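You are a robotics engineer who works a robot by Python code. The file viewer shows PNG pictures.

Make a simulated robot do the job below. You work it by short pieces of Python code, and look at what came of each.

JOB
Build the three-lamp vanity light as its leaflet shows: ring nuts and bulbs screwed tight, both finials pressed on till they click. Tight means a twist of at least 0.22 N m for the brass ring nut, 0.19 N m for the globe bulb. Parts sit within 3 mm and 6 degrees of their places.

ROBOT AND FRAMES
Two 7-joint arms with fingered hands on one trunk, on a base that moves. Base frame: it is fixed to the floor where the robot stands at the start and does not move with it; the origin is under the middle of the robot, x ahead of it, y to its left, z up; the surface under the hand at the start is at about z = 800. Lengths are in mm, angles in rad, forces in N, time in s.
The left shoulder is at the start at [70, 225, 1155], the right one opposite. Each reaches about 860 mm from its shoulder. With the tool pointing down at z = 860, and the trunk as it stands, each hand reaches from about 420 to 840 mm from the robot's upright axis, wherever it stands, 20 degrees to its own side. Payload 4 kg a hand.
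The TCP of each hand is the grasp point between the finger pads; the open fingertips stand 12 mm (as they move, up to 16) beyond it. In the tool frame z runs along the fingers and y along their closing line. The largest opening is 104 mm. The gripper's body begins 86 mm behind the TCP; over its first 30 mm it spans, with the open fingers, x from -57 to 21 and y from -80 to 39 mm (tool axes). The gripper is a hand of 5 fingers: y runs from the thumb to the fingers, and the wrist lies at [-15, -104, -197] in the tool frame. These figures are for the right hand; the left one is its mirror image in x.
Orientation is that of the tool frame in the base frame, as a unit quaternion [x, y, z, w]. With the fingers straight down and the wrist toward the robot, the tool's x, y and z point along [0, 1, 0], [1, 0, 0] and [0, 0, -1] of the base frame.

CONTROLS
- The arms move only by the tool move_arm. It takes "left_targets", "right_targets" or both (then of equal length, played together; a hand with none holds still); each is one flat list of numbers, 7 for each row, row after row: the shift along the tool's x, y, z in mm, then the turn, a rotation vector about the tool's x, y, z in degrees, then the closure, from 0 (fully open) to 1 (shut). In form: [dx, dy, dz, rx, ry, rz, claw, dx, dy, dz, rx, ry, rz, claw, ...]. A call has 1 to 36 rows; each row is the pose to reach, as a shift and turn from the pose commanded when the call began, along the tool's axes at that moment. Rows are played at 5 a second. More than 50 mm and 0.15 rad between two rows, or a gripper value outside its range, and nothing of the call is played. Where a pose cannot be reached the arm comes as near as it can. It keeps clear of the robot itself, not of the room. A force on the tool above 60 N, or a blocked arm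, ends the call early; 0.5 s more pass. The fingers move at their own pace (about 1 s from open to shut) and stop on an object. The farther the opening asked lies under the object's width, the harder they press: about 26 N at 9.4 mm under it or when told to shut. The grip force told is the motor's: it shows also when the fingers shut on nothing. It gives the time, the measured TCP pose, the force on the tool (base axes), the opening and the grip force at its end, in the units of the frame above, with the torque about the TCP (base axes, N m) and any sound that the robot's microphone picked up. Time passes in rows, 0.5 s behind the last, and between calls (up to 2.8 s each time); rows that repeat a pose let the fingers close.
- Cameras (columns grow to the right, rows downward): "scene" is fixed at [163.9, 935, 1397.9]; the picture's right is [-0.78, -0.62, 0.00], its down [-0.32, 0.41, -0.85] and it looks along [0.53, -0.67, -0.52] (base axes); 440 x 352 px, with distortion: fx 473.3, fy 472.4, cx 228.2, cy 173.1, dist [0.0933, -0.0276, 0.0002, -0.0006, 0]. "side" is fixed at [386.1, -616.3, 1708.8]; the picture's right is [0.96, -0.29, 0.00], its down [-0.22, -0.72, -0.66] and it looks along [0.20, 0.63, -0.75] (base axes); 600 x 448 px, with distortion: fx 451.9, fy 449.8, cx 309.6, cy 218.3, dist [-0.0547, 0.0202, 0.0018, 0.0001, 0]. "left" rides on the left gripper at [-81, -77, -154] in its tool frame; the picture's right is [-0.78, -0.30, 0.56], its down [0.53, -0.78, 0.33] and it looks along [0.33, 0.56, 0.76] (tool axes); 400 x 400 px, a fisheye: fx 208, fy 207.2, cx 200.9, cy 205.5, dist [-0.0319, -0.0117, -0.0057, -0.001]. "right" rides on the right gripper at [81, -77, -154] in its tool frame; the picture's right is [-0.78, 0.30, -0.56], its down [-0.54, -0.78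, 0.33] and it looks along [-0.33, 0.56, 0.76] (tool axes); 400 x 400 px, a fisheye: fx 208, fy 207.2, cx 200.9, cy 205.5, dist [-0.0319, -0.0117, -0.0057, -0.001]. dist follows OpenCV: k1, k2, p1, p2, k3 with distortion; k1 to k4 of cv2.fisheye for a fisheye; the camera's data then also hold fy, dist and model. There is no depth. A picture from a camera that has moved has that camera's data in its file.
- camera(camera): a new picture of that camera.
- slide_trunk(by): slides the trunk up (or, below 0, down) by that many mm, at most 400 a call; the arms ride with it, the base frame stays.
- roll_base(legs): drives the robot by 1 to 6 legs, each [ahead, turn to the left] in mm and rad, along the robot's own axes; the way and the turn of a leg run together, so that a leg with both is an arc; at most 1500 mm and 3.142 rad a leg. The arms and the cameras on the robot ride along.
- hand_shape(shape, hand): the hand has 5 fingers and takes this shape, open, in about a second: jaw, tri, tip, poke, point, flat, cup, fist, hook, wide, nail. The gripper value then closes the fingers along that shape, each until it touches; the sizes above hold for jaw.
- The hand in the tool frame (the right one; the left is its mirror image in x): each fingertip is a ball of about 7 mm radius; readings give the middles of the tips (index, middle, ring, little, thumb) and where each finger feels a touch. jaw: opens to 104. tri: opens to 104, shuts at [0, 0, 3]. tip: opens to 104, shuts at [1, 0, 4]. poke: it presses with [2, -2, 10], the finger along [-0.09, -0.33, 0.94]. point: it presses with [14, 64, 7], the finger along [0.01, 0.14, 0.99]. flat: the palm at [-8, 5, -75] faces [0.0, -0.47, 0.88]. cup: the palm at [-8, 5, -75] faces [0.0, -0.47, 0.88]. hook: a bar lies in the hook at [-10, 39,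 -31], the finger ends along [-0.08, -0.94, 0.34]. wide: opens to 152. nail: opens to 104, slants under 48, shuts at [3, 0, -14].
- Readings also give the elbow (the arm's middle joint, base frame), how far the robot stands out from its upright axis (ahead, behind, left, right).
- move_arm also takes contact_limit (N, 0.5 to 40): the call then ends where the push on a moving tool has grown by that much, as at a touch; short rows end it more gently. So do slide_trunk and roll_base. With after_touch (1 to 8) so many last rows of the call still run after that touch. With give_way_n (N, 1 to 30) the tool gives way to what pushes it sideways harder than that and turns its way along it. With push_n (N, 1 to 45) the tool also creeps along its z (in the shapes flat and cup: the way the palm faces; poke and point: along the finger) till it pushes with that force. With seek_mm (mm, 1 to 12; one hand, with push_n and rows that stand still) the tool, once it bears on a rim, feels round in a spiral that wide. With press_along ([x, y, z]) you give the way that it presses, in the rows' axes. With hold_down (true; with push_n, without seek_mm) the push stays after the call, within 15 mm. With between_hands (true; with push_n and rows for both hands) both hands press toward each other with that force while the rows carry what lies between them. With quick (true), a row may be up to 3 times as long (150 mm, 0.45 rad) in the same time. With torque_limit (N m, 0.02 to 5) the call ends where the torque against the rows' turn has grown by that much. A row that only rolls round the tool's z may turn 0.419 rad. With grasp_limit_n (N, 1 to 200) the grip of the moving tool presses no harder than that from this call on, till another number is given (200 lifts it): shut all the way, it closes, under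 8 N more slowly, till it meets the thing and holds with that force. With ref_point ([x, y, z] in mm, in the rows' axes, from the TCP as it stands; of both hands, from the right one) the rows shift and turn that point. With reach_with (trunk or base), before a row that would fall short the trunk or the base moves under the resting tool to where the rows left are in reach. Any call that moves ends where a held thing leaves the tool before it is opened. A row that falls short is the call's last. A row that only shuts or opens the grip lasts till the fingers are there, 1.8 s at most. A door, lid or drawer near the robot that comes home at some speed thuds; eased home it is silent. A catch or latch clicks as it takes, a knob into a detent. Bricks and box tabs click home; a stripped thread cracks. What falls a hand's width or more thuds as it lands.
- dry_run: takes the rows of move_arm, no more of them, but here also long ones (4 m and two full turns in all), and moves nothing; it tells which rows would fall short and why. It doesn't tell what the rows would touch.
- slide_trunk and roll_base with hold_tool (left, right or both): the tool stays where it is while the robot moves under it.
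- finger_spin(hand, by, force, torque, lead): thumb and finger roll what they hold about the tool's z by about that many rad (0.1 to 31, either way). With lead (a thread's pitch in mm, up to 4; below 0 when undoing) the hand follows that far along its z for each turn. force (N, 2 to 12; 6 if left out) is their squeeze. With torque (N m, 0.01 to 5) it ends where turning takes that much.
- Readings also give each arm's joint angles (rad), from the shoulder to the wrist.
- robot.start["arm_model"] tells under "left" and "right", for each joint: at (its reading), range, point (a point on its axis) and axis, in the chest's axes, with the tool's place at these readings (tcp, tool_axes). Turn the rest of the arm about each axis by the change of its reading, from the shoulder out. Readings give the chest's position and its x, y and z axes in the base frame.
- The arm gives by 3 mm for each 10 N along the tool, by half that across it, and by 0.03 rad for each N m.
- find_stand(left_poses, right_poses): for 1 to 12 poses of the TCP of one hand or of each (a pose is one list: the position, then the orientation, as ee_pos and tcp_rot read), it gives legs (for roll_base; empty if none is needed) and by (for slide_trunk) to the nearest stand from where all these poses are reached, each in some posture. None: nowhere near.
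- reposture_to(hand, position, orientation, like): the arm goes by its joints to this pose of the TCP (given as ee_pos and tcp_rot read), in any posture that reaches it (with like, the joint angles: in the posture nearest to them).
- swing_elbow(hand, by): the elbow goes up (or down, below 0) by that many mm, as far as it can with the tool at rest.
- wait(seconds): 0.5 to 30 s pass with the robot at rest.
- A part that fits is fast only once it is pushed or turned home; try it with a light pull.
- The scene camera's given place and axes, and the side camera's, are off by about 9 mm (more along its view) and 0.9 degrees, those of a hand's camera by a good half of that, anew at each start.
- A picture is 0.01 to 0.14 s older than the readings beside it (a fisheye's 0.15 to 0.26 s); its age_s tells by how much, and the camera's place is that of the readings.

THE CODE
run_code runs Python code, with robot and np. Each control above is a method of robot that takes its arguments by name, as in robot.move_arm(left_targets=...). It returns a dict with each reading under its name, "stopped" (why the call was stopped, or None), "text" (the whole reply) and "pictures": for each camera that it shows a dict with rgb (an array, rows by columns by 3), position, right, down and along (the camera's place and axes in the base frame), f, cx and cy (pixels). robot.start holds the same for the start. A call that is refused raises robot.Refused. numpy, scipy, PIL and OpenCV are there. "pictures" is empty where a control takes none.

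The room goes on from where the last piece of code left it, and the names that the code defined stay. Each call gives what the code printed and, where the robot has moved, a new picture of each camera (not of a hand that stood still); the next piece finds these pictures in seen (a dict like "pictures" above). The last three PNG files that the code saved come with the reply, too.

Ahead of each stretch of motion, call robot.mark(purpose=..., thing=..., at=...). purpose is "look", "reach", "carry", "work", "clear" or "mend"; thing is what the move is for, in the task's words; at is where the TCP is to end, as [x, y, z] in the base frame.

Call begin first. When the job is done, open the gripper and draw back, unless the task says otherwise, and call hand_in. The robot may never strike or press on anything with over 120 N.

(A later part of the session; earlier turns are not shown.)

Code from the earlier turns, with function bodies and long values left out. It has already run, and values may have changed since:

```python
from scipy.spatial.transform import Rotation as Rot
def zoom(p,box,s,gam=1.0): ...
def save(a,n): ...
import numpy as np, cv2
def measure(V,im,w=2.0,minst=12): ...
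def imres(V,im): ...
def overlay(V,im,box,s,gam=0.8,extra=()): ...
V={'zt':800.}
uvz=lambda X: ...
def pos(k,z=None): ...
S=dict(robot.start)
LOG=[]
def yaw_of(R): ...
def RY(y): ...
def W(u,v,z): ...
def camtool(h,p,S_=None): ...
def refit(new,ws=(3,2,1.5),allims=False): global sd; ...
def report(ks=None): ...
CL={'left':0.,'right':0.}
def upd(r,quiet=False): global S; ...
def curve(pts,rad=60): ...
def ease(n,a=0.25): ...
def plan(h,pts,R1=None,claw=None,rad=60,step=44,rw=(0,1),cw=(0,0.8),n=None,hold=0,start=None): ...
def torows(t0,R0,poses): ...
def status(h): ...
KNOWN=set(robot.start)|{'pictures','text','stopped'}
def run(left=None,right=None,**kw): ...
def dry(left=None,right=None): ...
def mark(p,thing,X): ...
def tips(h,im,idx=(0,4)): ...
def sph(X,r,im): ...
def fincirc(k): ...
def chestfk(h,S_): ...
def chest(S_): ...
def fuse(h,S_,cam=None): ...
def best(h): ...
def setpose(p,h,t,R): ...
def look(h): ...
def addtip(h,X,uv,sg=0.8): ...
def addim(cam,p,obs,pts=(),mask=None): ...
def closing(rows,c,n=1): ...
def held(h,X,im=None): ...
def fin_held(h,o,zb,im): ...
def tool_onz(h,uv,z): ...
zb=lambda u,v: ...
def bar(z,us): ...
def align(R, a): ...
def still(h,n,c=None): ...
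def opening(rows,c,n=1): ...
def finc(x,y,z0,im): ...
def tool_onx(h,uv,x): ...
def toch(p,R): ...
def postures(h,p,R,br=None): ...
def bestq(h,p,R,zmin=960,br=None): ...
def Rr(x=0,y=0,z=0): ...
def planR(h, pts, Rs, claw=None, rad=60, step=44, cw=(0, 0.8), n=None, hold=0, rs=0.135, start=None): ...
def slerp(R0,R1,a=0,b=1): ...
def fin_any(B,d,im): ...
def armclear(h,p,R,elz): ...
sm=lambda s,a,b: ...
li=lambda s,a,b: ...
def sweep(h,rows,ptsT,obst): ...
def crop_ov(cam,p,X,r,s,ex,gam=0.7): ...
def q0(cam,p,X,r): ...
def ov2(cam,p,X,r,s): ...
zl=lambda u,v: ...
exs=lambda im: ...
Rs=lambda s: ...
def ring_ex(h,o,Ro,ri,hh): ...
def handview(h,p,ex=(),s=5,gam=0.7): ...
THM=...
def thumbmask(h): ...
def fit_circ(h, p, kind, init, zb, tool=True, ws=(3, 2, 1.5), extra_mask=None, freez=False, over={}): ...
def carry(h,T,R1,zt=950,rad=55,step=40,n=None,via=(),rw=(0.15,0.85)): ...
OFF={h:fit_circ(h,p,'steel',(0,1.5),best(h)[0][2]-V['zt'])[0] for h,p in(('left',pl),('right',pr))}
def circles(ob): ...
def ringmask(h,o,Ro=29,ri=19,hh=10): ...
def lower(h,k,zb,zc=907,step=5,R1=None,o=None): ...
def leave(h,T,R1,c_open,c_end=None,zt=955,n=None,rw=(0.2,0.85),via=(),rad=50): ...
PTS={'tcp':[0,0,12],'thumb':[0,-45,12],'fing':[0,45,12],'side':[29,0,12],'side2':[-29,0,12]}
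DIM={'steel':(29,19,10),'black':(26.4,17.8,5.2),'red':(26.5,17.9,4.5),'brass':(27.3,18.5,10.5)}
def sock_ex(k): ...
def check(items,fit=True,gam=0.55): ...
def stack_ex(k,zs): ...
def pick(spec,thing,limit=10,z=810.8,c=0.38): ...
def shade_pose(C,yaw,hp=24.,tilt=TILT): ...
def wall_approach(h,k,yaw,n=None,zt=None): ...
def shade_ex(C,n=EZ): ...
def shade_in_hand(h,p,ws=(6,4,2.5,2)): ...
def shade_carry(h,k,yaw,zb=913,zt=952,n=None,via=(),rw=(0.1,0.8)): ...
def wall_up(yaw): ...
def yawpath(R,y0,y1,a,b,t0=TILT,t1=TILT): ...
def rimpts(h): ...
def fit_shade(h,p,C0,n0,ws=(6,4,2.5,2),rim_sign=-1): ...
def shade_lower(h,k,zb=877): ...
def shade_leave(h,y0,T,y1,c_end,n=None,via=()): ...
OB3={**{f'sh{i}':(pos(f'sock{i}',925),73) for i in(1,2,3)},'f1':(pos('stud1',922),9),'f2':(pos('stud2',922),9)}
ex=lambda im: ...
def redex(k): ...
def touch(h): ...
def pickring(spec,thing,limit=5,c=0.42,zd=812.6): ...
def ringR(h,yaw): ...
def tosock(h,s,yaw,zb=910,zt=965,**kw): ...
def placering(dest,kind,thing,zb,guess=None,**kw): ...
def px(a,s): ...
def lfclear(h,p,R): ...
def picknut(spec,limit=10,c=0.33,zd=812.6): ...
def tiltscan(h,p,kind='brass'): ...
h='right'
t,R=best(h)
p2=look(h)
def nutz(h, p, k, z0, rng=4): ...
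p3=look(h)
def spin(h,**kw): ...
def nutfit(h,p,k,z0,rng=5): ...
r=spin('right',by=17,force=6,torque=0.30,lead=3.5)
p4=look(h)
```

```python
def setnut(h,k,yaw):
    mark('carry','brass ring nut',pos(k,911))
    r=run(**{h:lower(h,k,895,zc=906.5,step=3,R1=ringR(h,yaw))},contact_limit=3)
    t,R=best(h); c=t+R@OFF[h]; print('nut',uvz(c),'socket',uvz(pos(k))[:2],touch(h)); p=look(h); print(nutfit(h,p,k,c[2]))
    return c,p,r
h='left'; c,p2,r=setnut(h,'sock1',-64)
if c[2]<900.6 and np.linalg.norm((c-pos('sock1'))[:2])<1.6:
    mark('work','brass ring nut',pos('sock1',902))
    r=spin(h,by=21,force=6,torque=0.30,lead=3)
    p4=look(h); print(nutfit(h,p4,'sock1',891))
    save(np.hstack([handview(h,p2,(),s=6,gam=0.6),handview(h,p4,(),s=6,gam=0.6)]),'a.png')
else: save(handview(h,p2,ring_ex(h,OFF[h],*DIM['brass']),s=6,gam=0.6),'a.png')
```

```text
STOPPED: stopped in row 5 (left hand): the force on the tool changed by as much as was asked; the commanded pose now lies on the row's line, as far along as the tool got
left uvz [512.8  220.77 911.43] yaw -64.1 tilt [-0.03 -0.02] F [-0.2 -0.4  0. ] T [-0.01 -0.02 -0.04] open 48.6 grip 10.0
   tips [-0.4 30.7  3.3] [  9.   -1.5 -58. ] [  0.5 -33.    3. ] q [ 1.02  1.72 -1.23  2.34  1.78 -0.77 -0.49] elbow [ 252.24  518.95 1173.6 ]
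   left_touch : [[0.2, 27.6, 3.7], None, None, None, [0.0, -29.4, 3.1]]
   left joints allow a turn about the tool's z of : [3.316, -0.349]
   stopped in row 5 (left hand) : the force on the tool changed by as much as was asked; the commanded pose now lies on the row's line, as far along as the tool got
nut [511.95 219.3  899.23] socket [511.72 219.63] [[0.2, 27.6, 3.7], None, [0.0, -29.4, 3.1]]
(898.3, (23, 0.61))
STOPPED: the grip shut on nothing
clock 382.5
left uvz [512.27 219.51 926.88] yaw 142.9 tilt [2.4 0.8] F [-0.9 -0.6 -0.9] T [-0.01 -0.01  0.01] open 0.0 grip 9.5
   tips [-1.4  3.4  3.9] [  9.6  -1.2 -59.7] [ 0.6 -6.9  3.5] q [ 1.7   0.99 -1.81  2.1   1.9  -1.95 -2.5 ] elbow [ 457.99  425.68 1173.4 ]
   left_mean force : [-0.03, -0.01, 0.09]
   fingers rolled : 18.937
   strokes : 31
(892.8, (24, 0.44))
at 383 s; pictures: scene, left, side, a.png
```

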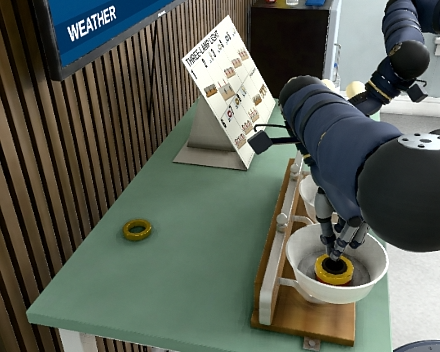

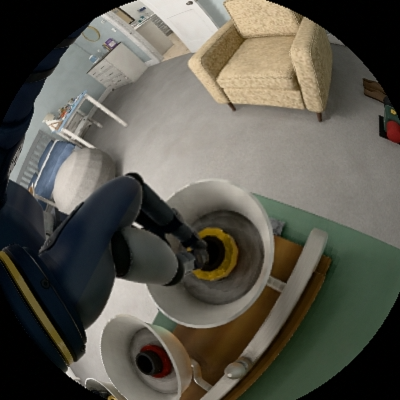

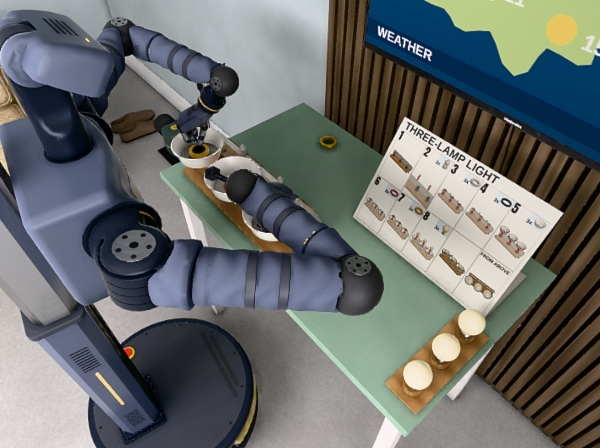

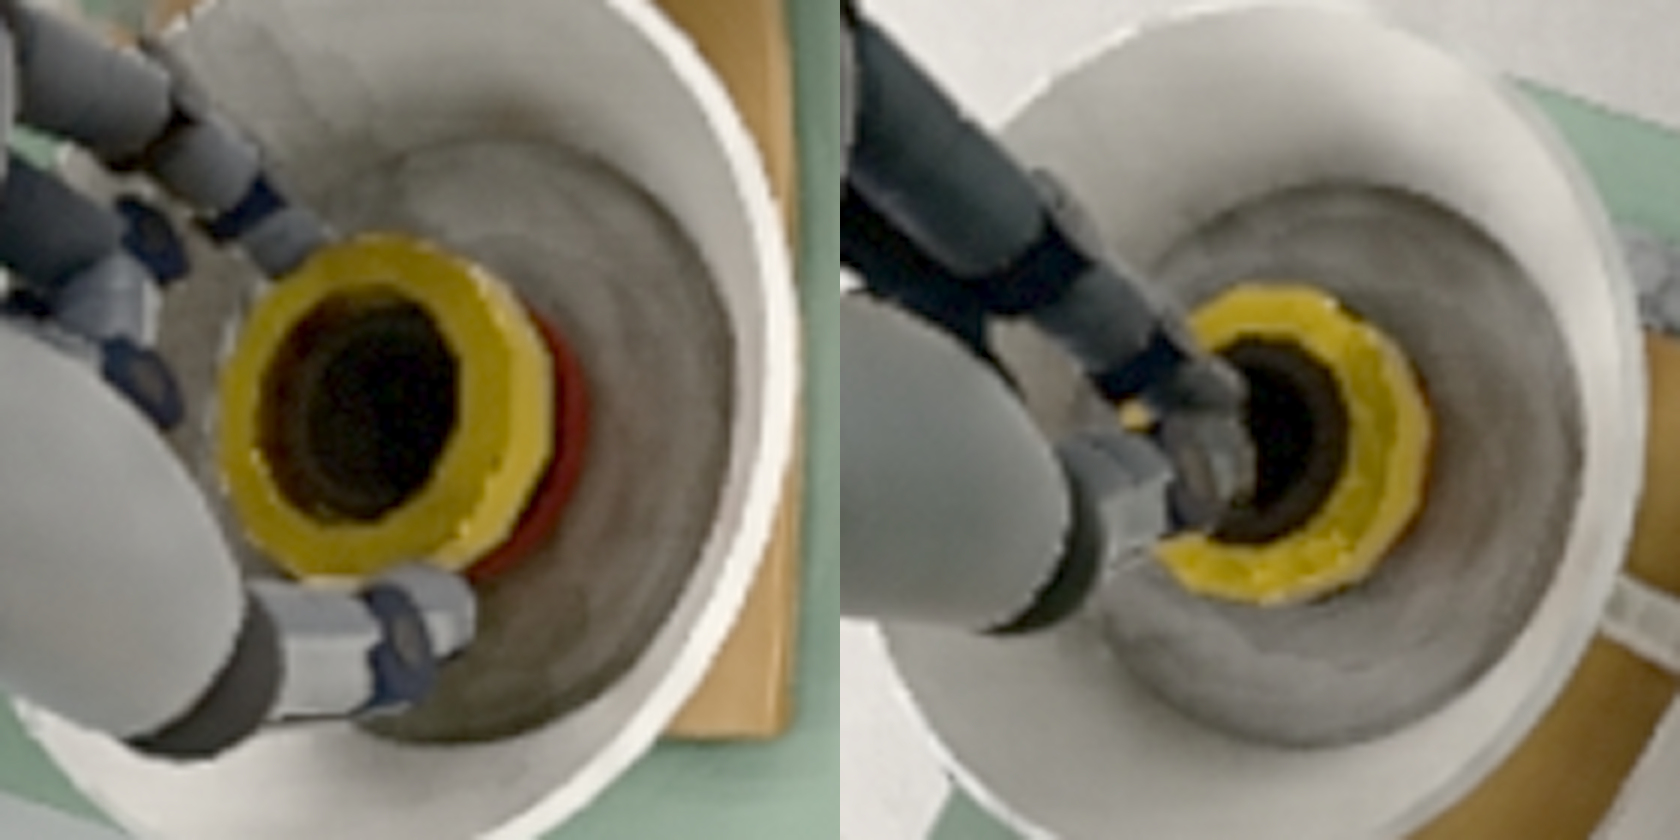

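```python
print(r['text'])
ps={k:look(k) for k in ['side','scene','right']}
print(nutz('left',p4,'sock1',891,4)); print(nutz('scene',ps['scene'],'sock1',891,4)); print(nutz('side',ps['side'],'sock1',891,4))
save(np.hstack([zoom(ps['scene'],(275,205,395,315),7,0.7),zoom(ps['side'],(150,100,270,210),7,0.7)]),'a.png')
save(zoom(p4,(60,130,360,400),4,0.7),'b.png')
```

```text
clock: 382.5
left_ee_pos: [378.3, 409.0, 927.2]
left_tcp_rot: [-0.622, 0.783, 0.002, 0.022]
left_force: [-0.9, -0.6, -0.9]
left_mean force: [-0.03, -0.01, 0.09]
left_wrist_torque: [-0.01, -0.01, 0.01]
left_opening: 0.0
left_grip_force: 9.5
left_shape: tip
left_fingertips: [[-1.4, 3.4, 3.9], [9.6, -1.2, -59.7], [24.6, -4.0, -64.7], [36.9, -5.1, -69.3], [0.6, -6.9, 3.5]]
left_joint angles: [1.703, 0.99, -1.813, 2.096, 1.897, -1.951, -2.498]
left_elbow: [244.7, 575.4, 1173.4]
right_ee_pos: [516.4, 100.0, 901.2]
right_tcp_rot: [0.407, 0.913, 0.002, 0.0]
right_force: [-0.3, 0.5, 0.7]
right_mean force: [-0.19, 0.08, -0.08]
right_wrist_torque: [0.03, -0.03, 0.0]
right_opening: 62.2
right_grip_force: 0.1
right_shape: tip
right_fingertips: [[-0.1, 38.4, 3.4], [-8.7, -4.4, -47.5], [-24.6, -7.2, -55.1], [-36.0, -8.7, -61.9], [-0.2, -39.1, 4.3]]
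right_joint angles: [1.461, 0.653, -1.684, 2.391, -2.398, 1.358, -1.756]
right_elbow: [568.7, -267.6, 1121.0]
trunk travel left (down, up): [-648.0, 292.0]
robot x, y, heading: [127.2, 33.8, 0.283]
stands out: [483.0, 270.0, 560.0, 475.0]
chest position: [124.8, 31.6, 1150.7]
chest axes: [[0.9614, 0.2752, -0.0001], [-0.2752, 0.9614, -0.0001], [0.0001, 0.0001, 1.0]]
fingers rolled: 18.937
strokes: 31
stopped: the grip shut on nothing
[(np.float64(887.0), 24, 1.04), (np.float64(888.0), 25, 1.02), (np.float64(889.0), 22, 0.98), (np.float64(890.0), 25, 0.89), (np.float64(891.0), 23, 0.67), (np.float64(892.0), 25, 0.52), (np.float64(893.0), 24, 0.44), (np.float64(894.0), 26, 0.6), (np.float64(895.0), 26, 0.75)]
[(np.float64(887.0), 27, 0.93), (np.float64(888.0), 27, 0.83), (np.float64(889.0), 28, 0.63), (np.float64(890.0), 26, 0.54), (np.float64(891.0), 28, 0.7), (np.float64(892.0), 28, 0.88), (np.float64(893.0), 28, 0.99), (np.float64(894.0), 31, 1.04), (np.float64(895.0), 26, 1.02)]
[(np.float64(887.0), 29, 0.91), (np.float64(888.0), 28, 0.77), (np.float64(889.0), 28, 0.67), (np.float64(890.0), 28, 0.6), (np.float64(891.0), 26, 0.54), (np.float64(892.0), 30, 0.72), (np.float64(893.0), 29, 0.8), (np.float64(894.0), 30, 0.87), (np.float64(895.0), 32, 0.95)]
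at 383 s; pictures: a.png, b.png
```

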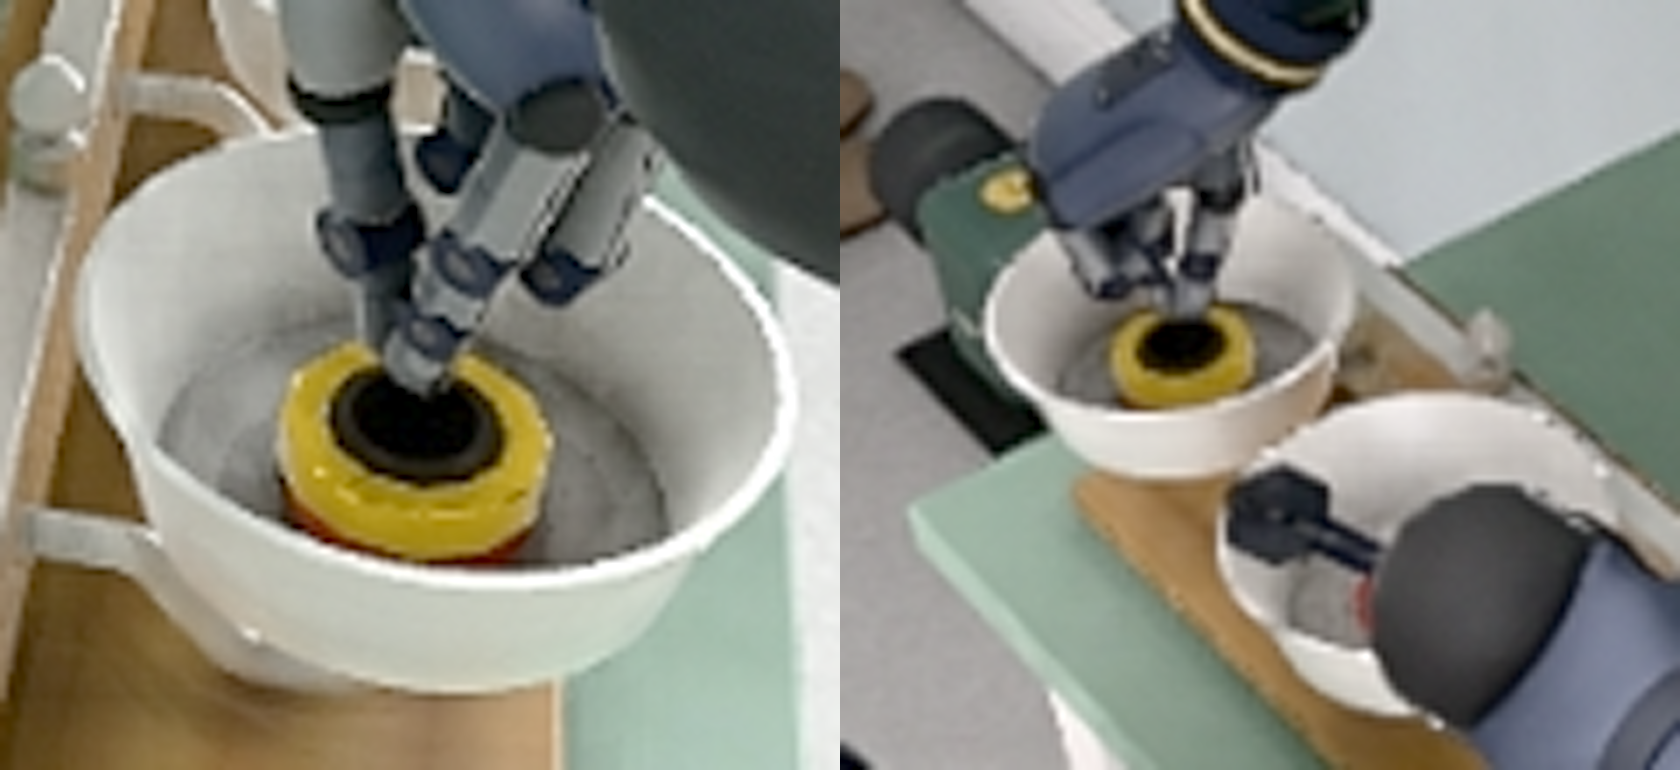

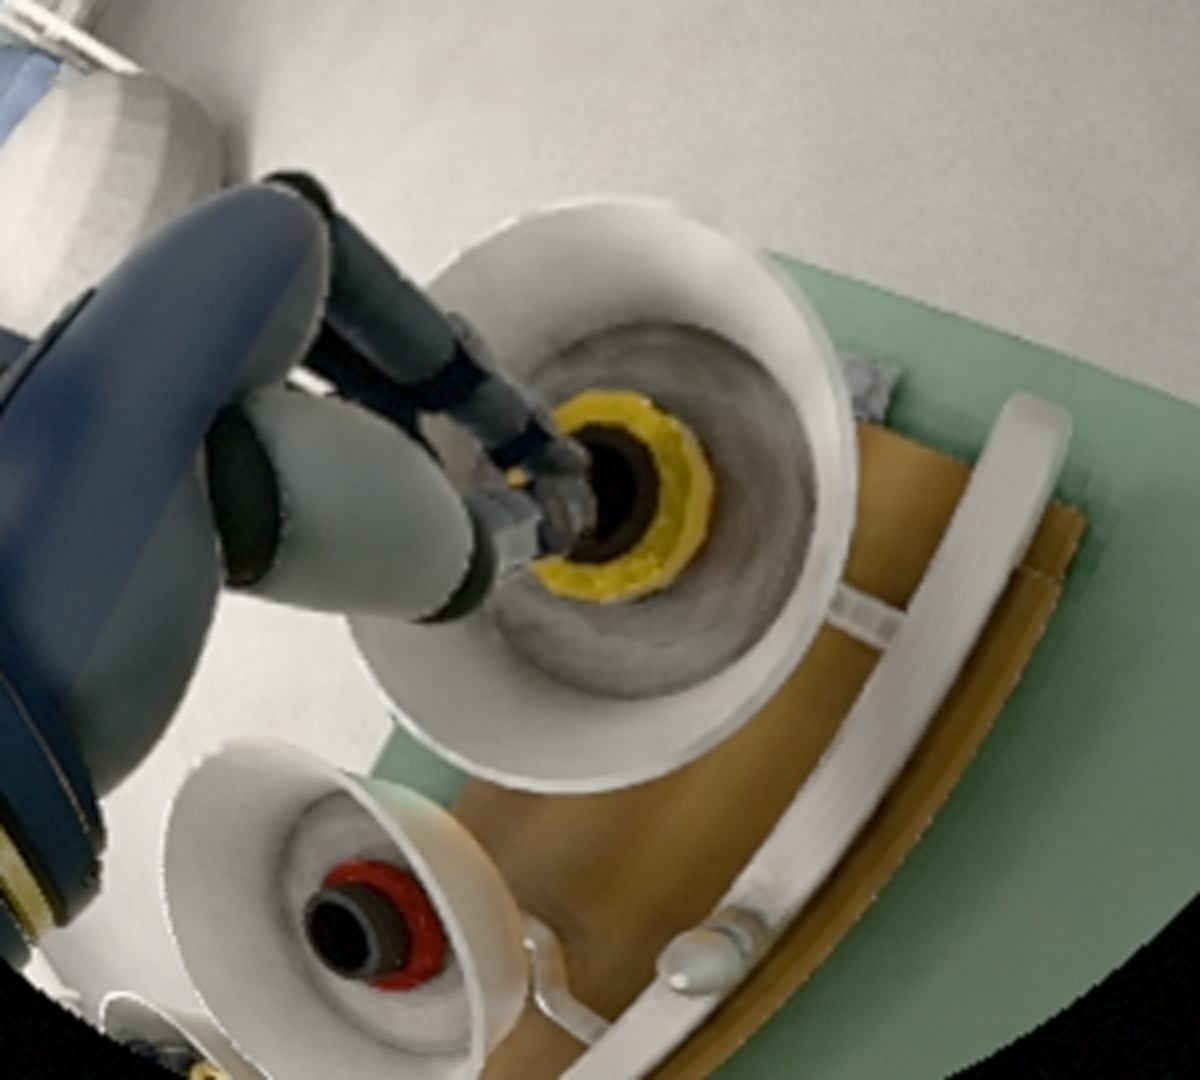

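```python
h='left'; CL[h]=1.0
T=pos('sock1',900.5)-RY(-72)@[0,-0.3,0]
t,R=best(h)
rows=plan(h,[pos('sock1',924),T],RY(-72),claw=0.35,cw=(0.0,0.12),rw=(0,0.55),rad=5,n=30)
# turn on the spot above the nut, then sink
t0,R0=best(h); rv=Rot.from_matrix(RY(-72)@R0.T).as_rotvec(); print(np.degrees(rv))
n=22; s=ease(n); poses=[]
for k,x in enumerate(s):
    z=t0[2]+(T[2]-t0[2])*np.clip((x-0.55)/0.45,0,1)
    poses.append((np.r_[t0[:2]+(T[:2]-t0[:2])*min(1,2*x),z],Rot.from_rotvec(rv*x).as_matrix()@R0,0.35))
rows=torows(t0,R0,poses); print(np.diff(rows[:,5]).round(1)); r=dry(left=rows)
```

```text
[ -3.03  -1.44 145.05]
[-2.4 -4.  -5.6 -7.2 -8.6 -8.8 -8.8 -8.8 -8.8 -8.8 -8.8 -8.8 -8.8 -8.8 -8.8 -8.6 -7.2 -5.6 -4.  -2.4 -0.8]
DRY every row is in reach
left fingertips at the last pose, as now bent (base frame): [[378.0, 405.0, 897.0], [383.0, 417.0, 960.0], [394.0, 429.0, 966.0], [402.0, 438.0, 971.0], [374.0, 415.0, 898.0]]
at 383 s; pictures: scene, side
```

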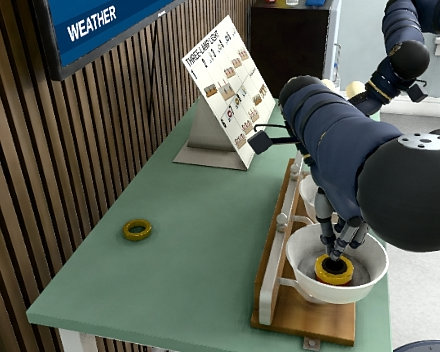

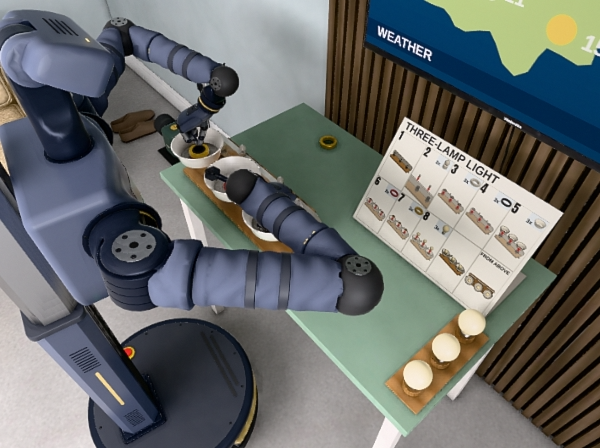

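```python
n=25; s=ease(n); poses=[]; Th=T+[0,0,14]
for k,x in enumerate(s):
    z=t0[2]+(Th[2]-t0[2])*np.clip((x-0.6)/0.4,0,1)
    poses.append((np.r_[t0[:2]+(Th[:2]-t0[:2])*min(1,2*x),z],Rot.from_rotvec(rv*x).as_matrix()@R0,0.35))
mark('mend','brass ring nut',T); run(left=torows(t0,R0,poses),grasp_limit_n=18)
p=look(h); c_,_,_,q=fit_circ(h,p,'brass',pos('sock1')[:2],890.3,tool=False); print(uvz(c_),q,uvz(pos('sock1')))
t,R=best(h)
if np.linalg.norm(t-Th)<5 and np.linalg.norm(c_[:2]-pos('sock1')[:2])<1.5:
    run(left=closing(plan(h,[T],RY(-72),n=3),1.0,2),grasp_limit_n=18); print(touch(h)); p=look(h)
save(handview(h,p,(),s=6,gam=0.6),'a.png')
```

```text
left uvz [511.76 219.53 914.98] yaw -71.7 tilt [-0.24 -0.19] F [0.1 0.2 0.1] T [-0.02 -0.04 -0.04] open 66.2 grip 0.1
   tips [-0.3 40.8  3.7] [  9.1  -3.  -47.1] [  0.2 -41.2   3.3] q [ 1.64  1.69 -1.79  2.29  1.84 -0.92 -0.64] elbow [ 255.04  519.34 1144.2 ]
   left joints allow a turn about the tool's z of : [3.142, -0.524]
[511.29 219.67 890.3 ] (27, 0.2) [511.72 219.63 906.34]
left uvz [511.46 219.04 900.22] yaw -72.2 tilt [ 0.06 -0.01] F [-0.1 -1.6  0.7] T [ 0.    0.05 -0.08] open 45.7 grip 18.4
   tips [ 1.6 30.   4.1] [  8.6  -3.1 -53.8] [ -0.2 -32.8   2.9] q [ 1.61  1.68 -1.81  2.29  1.82 -0.87 -0.67] elbow [ 259.73  518.56 1148.2 ]
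   left_mean force : [0.37, -0.43, 0.52]
   left_touch : [[1.0, 26.6, 4.2], None, None, None, [0.6, -28.1, 2.9]]
   right_mean force : [0.06, -0.3, -0.1]
   left joints allow a turn about the tool's z of : [3.142, -0.524]
[[1.0, 26.6, 4.2], None, [0.6, -28.1, 2.9]]
at 391 s; pictures: scene, left, side, a.png
```

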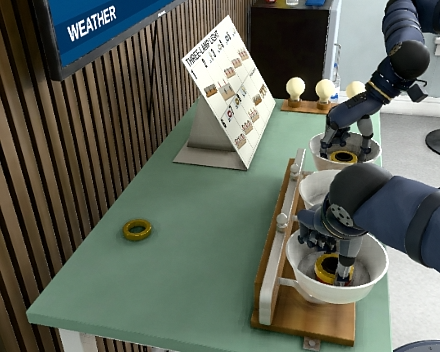

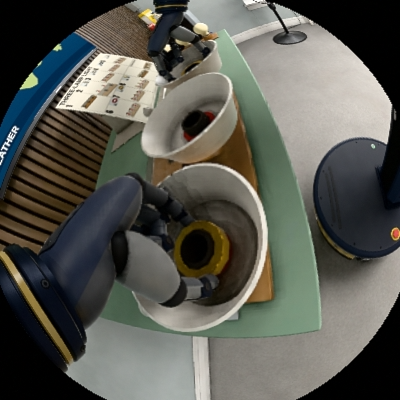

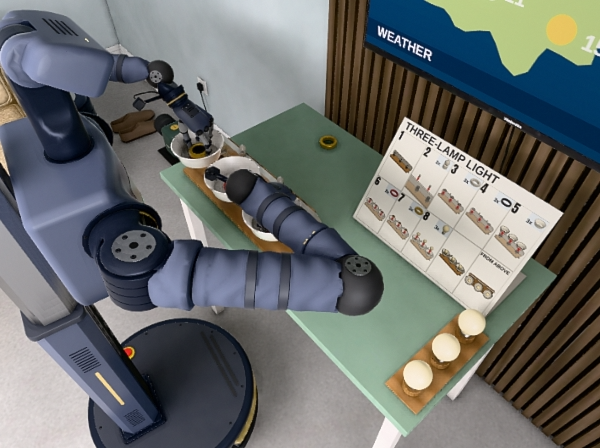

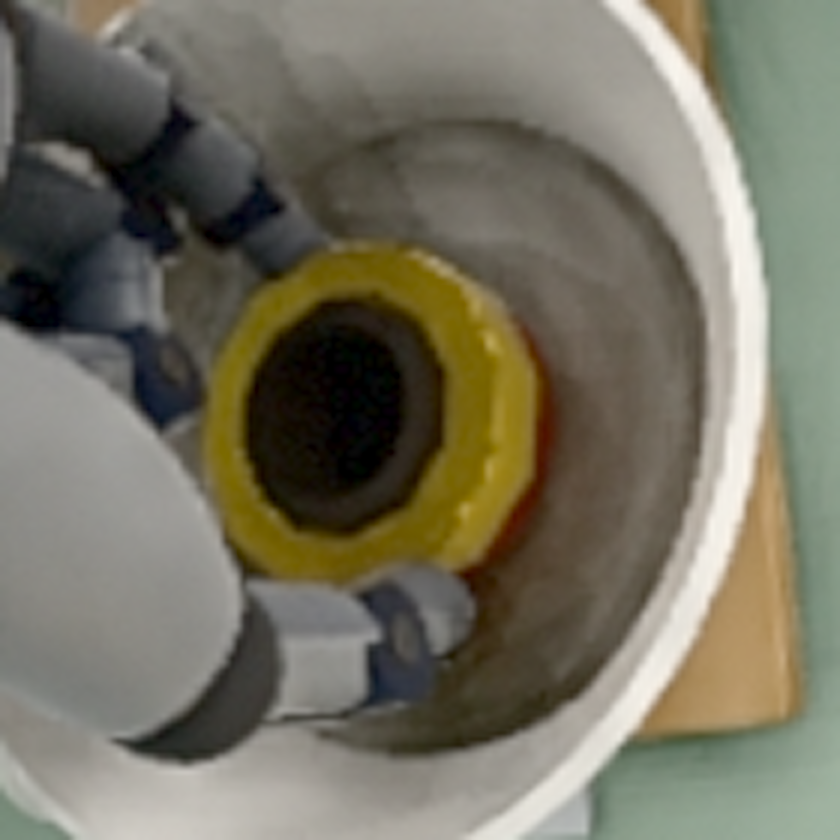

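```python
def twist(h,lim,deg=50,step=2.0,lead=3):
    a=np.arange(step,deg+0.01,step); rows=np.array([[0,0,lead*x/360,0,0,x,CL[h]] for x in a]); r=run(**{h:rows},torque_limit=lim); return r
mark('work','brass ring nut',pos('sock1',900))
r=twist('left',0.34); print(touch('left')); p5=look('left')
save(np.hstack([handview(h,p,(),s=6,gam=0.6),handview(h,p5,(),s=6,gam=0.6)]),'a.png')
```

```text
STOPPED: stopped in row 9 (left hand): the torque grew by the amount asked; the commanded pose is now the measured one
left uvz [511.99 219.38 900.32] yaw -87.4 tilt [0.37 0.26] F [-0.9 -1.1  0.2] T [ 0.   -0.01  0.26] open 45.7 grip 18.1
   tips [ 0.9 31.6  3.3] [  9.3  -2.2 -58.7] [ -0.4 -32.5   2.2] q [ 1.6   1.6  -1.79  2.2   1.98 -0.99 -0.98] elbow [ 280.74  515.32 1148.4 ]
   left_touch : [[0.1, 27.2, 4.3], None, None, None, [0.2, -27.2, 3.2]]
   left joints allow a turn about the tool's z of : [2.967, -0.873]
   stopped in row 9 (left hand) : the torque grew by the amount asked; the commanded pose is now the measured one
[[0.1, 27.2, 4.3], None, [0.2, -27.2, 3.2]]
at 394 s; pictures: scene, left, side, a.png
```

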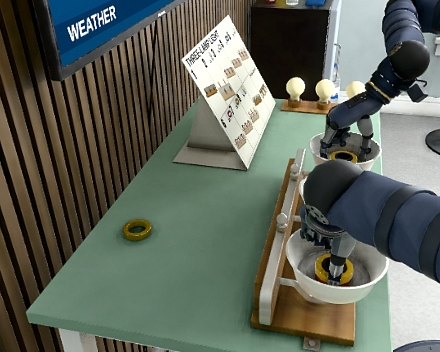

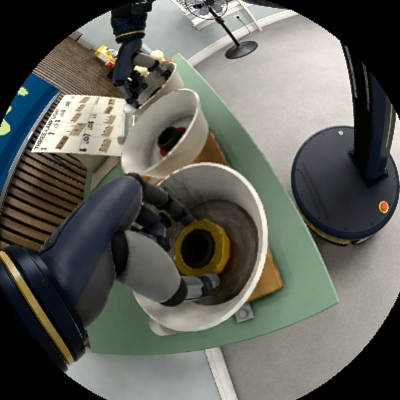

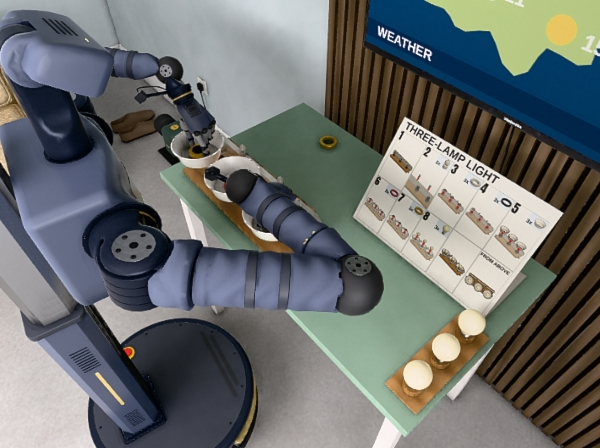

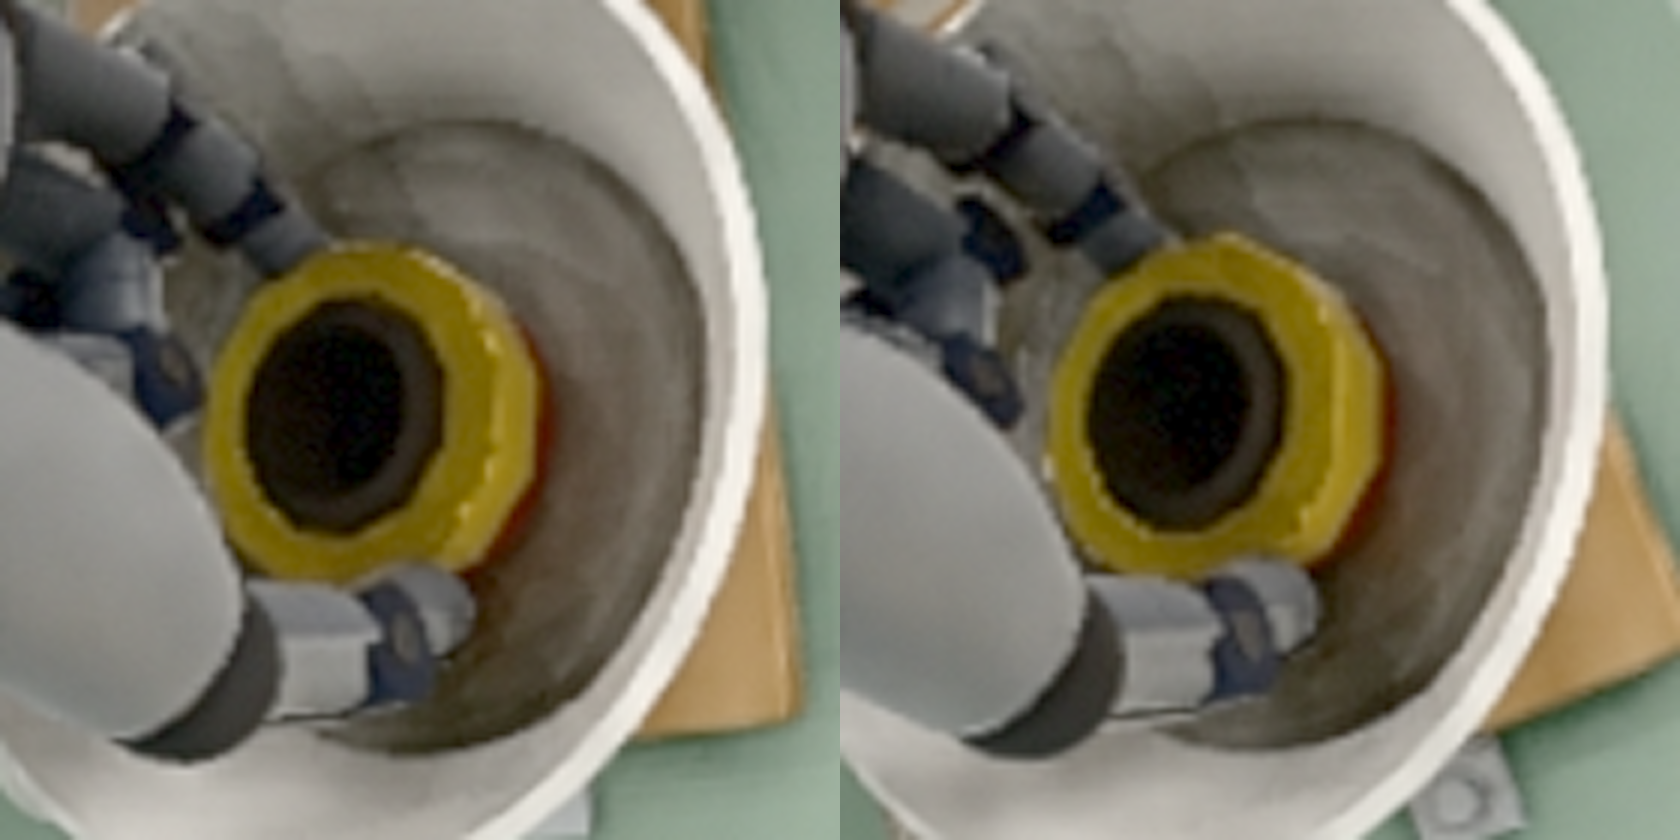

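```python
r=upd(robot.wait(seconds=0.5)); print(r['left_wrist_torque'],{k:v for k,v in r.items() if 'mean' in k})
r=robot.camera(camera='side'); print([k for k in r if 'torque' in k])
print([ (l.get('clock'),l['left_wrist_torque']) for l in LOG[-40:] if l['left_grip_force']<1][-14:])
for k in('bulb1','bulb2','bulb3'): print(k,uvz(pos(k)))
for k in('bulb1','bulb2','bulb3'):
    for y in(-60,-45,-30,-15,0): print(k,y,bestq('right',pos(k,867),RY(y)))
for k in('sock1','sock2','sock3'):
    for y in(0,15,30,45,60,75): print(k,y,bestq('right',pos(k,945),RY(y)))
```

```text
[0.0, 0.03, 0.32] {'left_mean force': [-0.2, -0.5, 0.1], 'right_mean force': [-0.32, 0.29, 0.09]}
[]
[(119.8, [0.0, 0.02, 0.01]), (120.7, [0.0, -0.01, 0.01]), (121.6, [0.01, -0.01, 0.0]), (122.5, [0.03, 0.02, 0.02]), (125.1, [-0.01, 0.0, 0.0]), (142.3, [-0.01, 0.0, 0.01]), (157.9, [0.02, 0.0, 0.0]), (159.4, [0.01, 0.02, 0.01]), (172.5, [0.0, 0.0, 0.05]), (173.8, [0.02, -0.04, 0.02]), (186.6, [-0.01, -0.02, -0.01]), (187.5, [0.0, 0.02, 0.0]), (188.4, [0.01, 0.02, 0.01]), (388.0, [-0.02, -0.04, -0.04])]
bulb1 [ 668.63 -601.41  862.64]
bulb2 [ 580.96 -601.39  863.59]
bulb3 [ 492.59 -601.37  866.21]
bulb1 -60 (array([ 1.58,  1.05, -1.85,  1.38, -2.18,  1.15, -1.68]), np.float64(0.68), array([ 305.86, -553.6 , 1145.96]))
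bulb1 -45 (array([ 1.5 ,  1.12, -1.74,  1.41, -2.17,  1.01, -1.96]), np.float64(0.69), array([ 282.91, -563.06, 1135.47]))
bulb1 -30 (array([ 1.54,  1.16, -1.8 ,  1.39, -2.03,  0.83, -2.29]), np.float64(0.71), array([ 269.84, -567.98, 1141.13]))
bulb1 -15 (array([1.75, 0.01, 2.12, 1.33, 1.97, 0.91, 1.64]), np.float64(0.41), array([ 484.77, -320.98, 1200.14]))
bulb1 0 (array([1.71, 0.08, 2.08, 1.23, 1.96, 1.09, 1.47]), np.float64(0.48), array([ 480.92, -343.74, 1187.6 ]))
bulb2 -60 (array([ 1.49,  1.32, -1.74,  1.72, -2.3 ,  1.23, -1.62]), np.float64(0.57), array([ 220.67, -580.3 , 1138.84]))
bulb2 -45 (array([ 1.58,  1.38, -1.84,  1.73, -2.25,  1.02, -1.88]), np.float64(0.61), array([ 200.2 , -583.33, 1145.62]))
bulb2 -30 (array([ 1.29,  1.43, -1.52,  1.71, -2.14,  0.88, -2.25]), np.float64(0.72), array([ 181.07, -584.43, 1133.44]))
bulb2 -15 (array([-0.68,  2.05,  0.02,  1.65, -1.65,  0.27, -2.48]), np.float64(0.47), array([ 234.13, -559.95, 1256.66]))
bulb2 0 (array([1.76, 0.06, 2.05, 1.55, 2.03, 1.24, 1.21]), np.float64(0.47), array([ 480.13, -338.54, 1203.14]))
bulb3 -60 (array([-0.23,  1.66, -0.12,  1.99, -2.33,  1.16, -1.53]), np.float64(0.52), array([ 143.72, -583.87, 1172.47]))
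bulb3 -45 (array([ 0.95,  1.65, -1.27,  1.99, -2.31,  0.99, -1.85]), np.float64(0.53), array([ 115.77, -581.5 , 1159.64]))
bulb3 -30 (array([ 1.52,  1.7 , -1.8 ,  1.95, -2.18,  0.83, -2.24]), np.float64(0.57), array([  95.71, -577.97, 1146.99]))
bulb3 -15 (array([-0.12,  1.97, -0.54,  1.88, -1.9 ,  0.26, -2.37]), np.float64(0.6), array([ 152.59, -564.35, 1265.53]))
bulb3 0 (array([-0.24,  2.03, -0.52,  1.78, -0.5 ,  0.18,  2.35]), np.float64(0.54), array([ 171.56, -559.04, 1279.33]))
sock1 0 None
sock1 15 None
sock1 30 (array([ 1.53, -0.4 , -1.57,  1.54, -2.23,  1.4 , -1.82]), np.float64(0.01), array([ 478.81, -152.11, 1139.2 ]))
sock1 45 (array([ 1.56, -0.33, -1.59,  1.56, -2.14,  1.21, -2.06]), np.float64(0.07), array([ 485.11, -173.21, 1147.37]))
sock1 60 (array([ 1.52, -0.28, -1.56,  1.55, -2.04,  1.09, -2.41]), np.float64(0.12), array([ 488.22, -188.41, 1134.48]))
sock1 75 (array([ 1.53, -0.26, -1.56,  1.49, -1.83,  0.98, -2.78]), np.float64(0.14), array([ 489.72, -195.54, 1137.05]))
sock2 0 (array([ 1.69, -0.06, -1.68,  2.01, -2.11,  1.65, -1.2 ]), np.float64(0.34), array([ 493.02, -260.7 , 1188.95]))
sock2 15 (array([ 1.66,  0.03, -1.66,  2.07, -2.18,  1.51, -1.45]), np.float64(0.43), array([ 492.22, -291.12, 1177.17]))
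sock2 30 (array([ 1.39,  0.11, -1.46,  2.09, -2.3 ,  1.54, -1.89]), np.float64(0.42), array([ 484.23, -317.87, 1093.75]))
sock2 45 (array([ 1.12,  0.12, -1.23,  2.08, -2.34,  1.57, -2.36]), np.float64(0.43), array([ 459.02, -318.14, 1013.86]))
sock2 60 (array([ 1.35,  0.23, -1.4 ,  2.04, -2.07,  1.23, -2.52]), np.float64(0.47), array([ 472.8 , -353.94, 1083.15]))
sock2 75 (array([ 1.93,  0.19, -1.95,  1.97, -1.58,  0.55, -2.76]), np.float64(0.24), array([ 464.5 , -341.41, 1259.54]))
sock3 0 (array([ 1.22,  0.5 , -1.29,  2.4 , -2.38,  1.88, -1.65]), np.float64(0.11), array([ 425.67, -433.37, 1054.17]))
sock3 15 (array([ 0.9 ,  0.46, -0.96,  2.41, -2.47,  1.88, -2.16]), np.float64(0.1), array([ 387.57, -420.67,  971.33]))
sock3 30 (array([ 0.89,  0.55, -0.91,  2.39, -2.32,  1.7 , -2.41]), np.float64(0.12), array([ 373.45, -443.98,  977.55]))
sock3 45 (array([ 0.82,  0.55, -0.79,  2.34, -2.17,  1.62, -2.73]), np.float64(0.17), array([ 360.74, -444.46,  963.75]))
sock3 60 (array([ 1.99,  0.73, -2.07,  2.26, -1.71,  0.6 , -2.73]), np.float64(0.25), array([ 371.63, -493.99, 1246.42]))
sock3 75 (array([ 2.21,  0.59, -2.34,  2.17, -1.03,  0.37,  2.76]), np.float64(0.22), array([ 373.5 , -457.55, 1307.11]))
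at 395 s; pictures: scene, side
```

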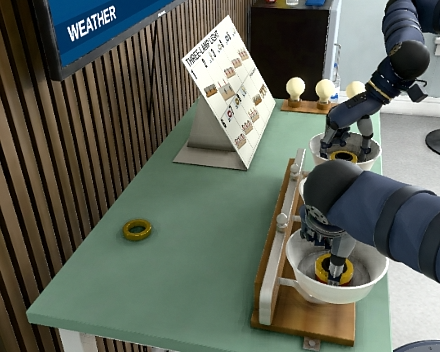

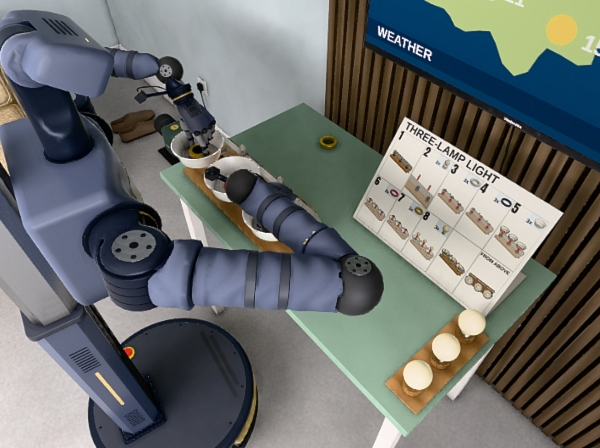

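```python
c0=dict(CL); CL['right']=0.39
rl=leave('left',pos('brassB',858),RY(-20),0.36,0.33,zt=972)
t,R=best('right'); Tb=pos('bulb3',935); rr=plan('right',[np.r_[t[:2],975],np.r_[Tb[:2],975],Tb],RY(-45),claw=0.25,rad=50,rw=(0.12,0.85),cw=(0.3,0.9),n=len(rl))
r=dry(left=rl,right=rr); print(len(rl),len(rr)); print(sweep('left',rl,PTS,OB3))
if 'every row is in reach' in r['text']:
    mark('reach','brass ring nut',pos('brassB',858)); run(left=rl,right=rr)
    ps={k:look(k) for k in ['side','scene','left','right']}
    i1=addim('left',ps['left'],'brassB',mask=thumbmask('left')); refit([i1]); report(['brassB'])
    save(np.hstack([overlay(V,i1,(130,170,290,330),5,0.6),zoom(ps['right'],(80,140,280,340),4,0.7)]),'a.png')
    save(zoom(ps['side'],(160,115,320,255),8,0.7),'b.png')
else: CL.update(c0)
```

```text
DRY every row is in reach
left fingertips at the last pose, as now bent (base frame): [[810.0, 447.0, 854.0], [777.0, 454.0, 917.0], [774.0, 470.0, 923.0], [771.0, 482.0, 929.0], [748.0, 443.0, 855.0]]
right fingertips at the last pose, as now bent (base frame): [[731.0, -362.0, 931.0], [688.0, -355.0, 982.0], [680.0, -369.0, 990.0], [675.0, -379.0, 997.0], [659.0, -334.0, 932.0]]
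19 19
{('tcp', 'sh1'): 0, ('tcp', 'f1'): 59, ('thumb', 'sh1'): 0, ('thumb', 'f1'): 88, ('fing', 'sh1'): 0, ('fing', 'sh2'): 52, ('fing', 'f1'): 39, ('side', 'sh1'): 0, ('side', 'f1'): 70, ('side2', 'sh1'): 0, ('side2', 'sh2'): 84, ('side2', 'f1'): 46}
left uvz [893.84  88.93 859.49] yaw -20.8 tilt [-0.04 -0.08] F [ 0.1 -0.9  0.1] T [ 0.02  0.03 -0.01] open 70.2 grip 0.2
   tips [ 0.  41.6  3.3] [  9.7  -4.4 -47.1] [  0.3 -42.9   3. ] q [ 1.54  0.51 -1.87  0.98  1.5  -0.68  0.36] elbow [ 544.33  292.09 1135.2 ]
right uvz [ 493.1  -602.45  935.82] yaw -45.1 tilt [ 0.15 -0.07] F [-0.2  0.1  0.3] T [0.02 0.01 0.02] open 78.0 grip 0.2
   tips [ 0.4 46.1  4. ] [ -8.7  -4.4 -47.5] [ -0.1 -46.2   3.4] q [ 1.46  1.69 -1.53  2.02 -2.17  1.17 -2.02] elbow [ 102.55 -579.86 1152.1 ]
   left joints allow a turn about the tool's z of : [0.698, -1.396]
   right joints allow a turn about the tool's z of : [5.411, -0.524]
zt 800.14 sock.h 104.33
scene [ 5.25  2.99 10.88] [ 0.27 -0.16  0.78]
side [ -0.46  -0.78 -11.08] [ 0.1   0.24 -0.57]
left [ 4.82 -2.77  1.52] [ 0.58 -0.12 -0.22]
right [1.85 8.07 3.44] [-0.08  0.26  0.05]
brassB [894.66  93.55]±0.3
at 399 s; pictures: scene, right, left, side, a.png, b.png
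```

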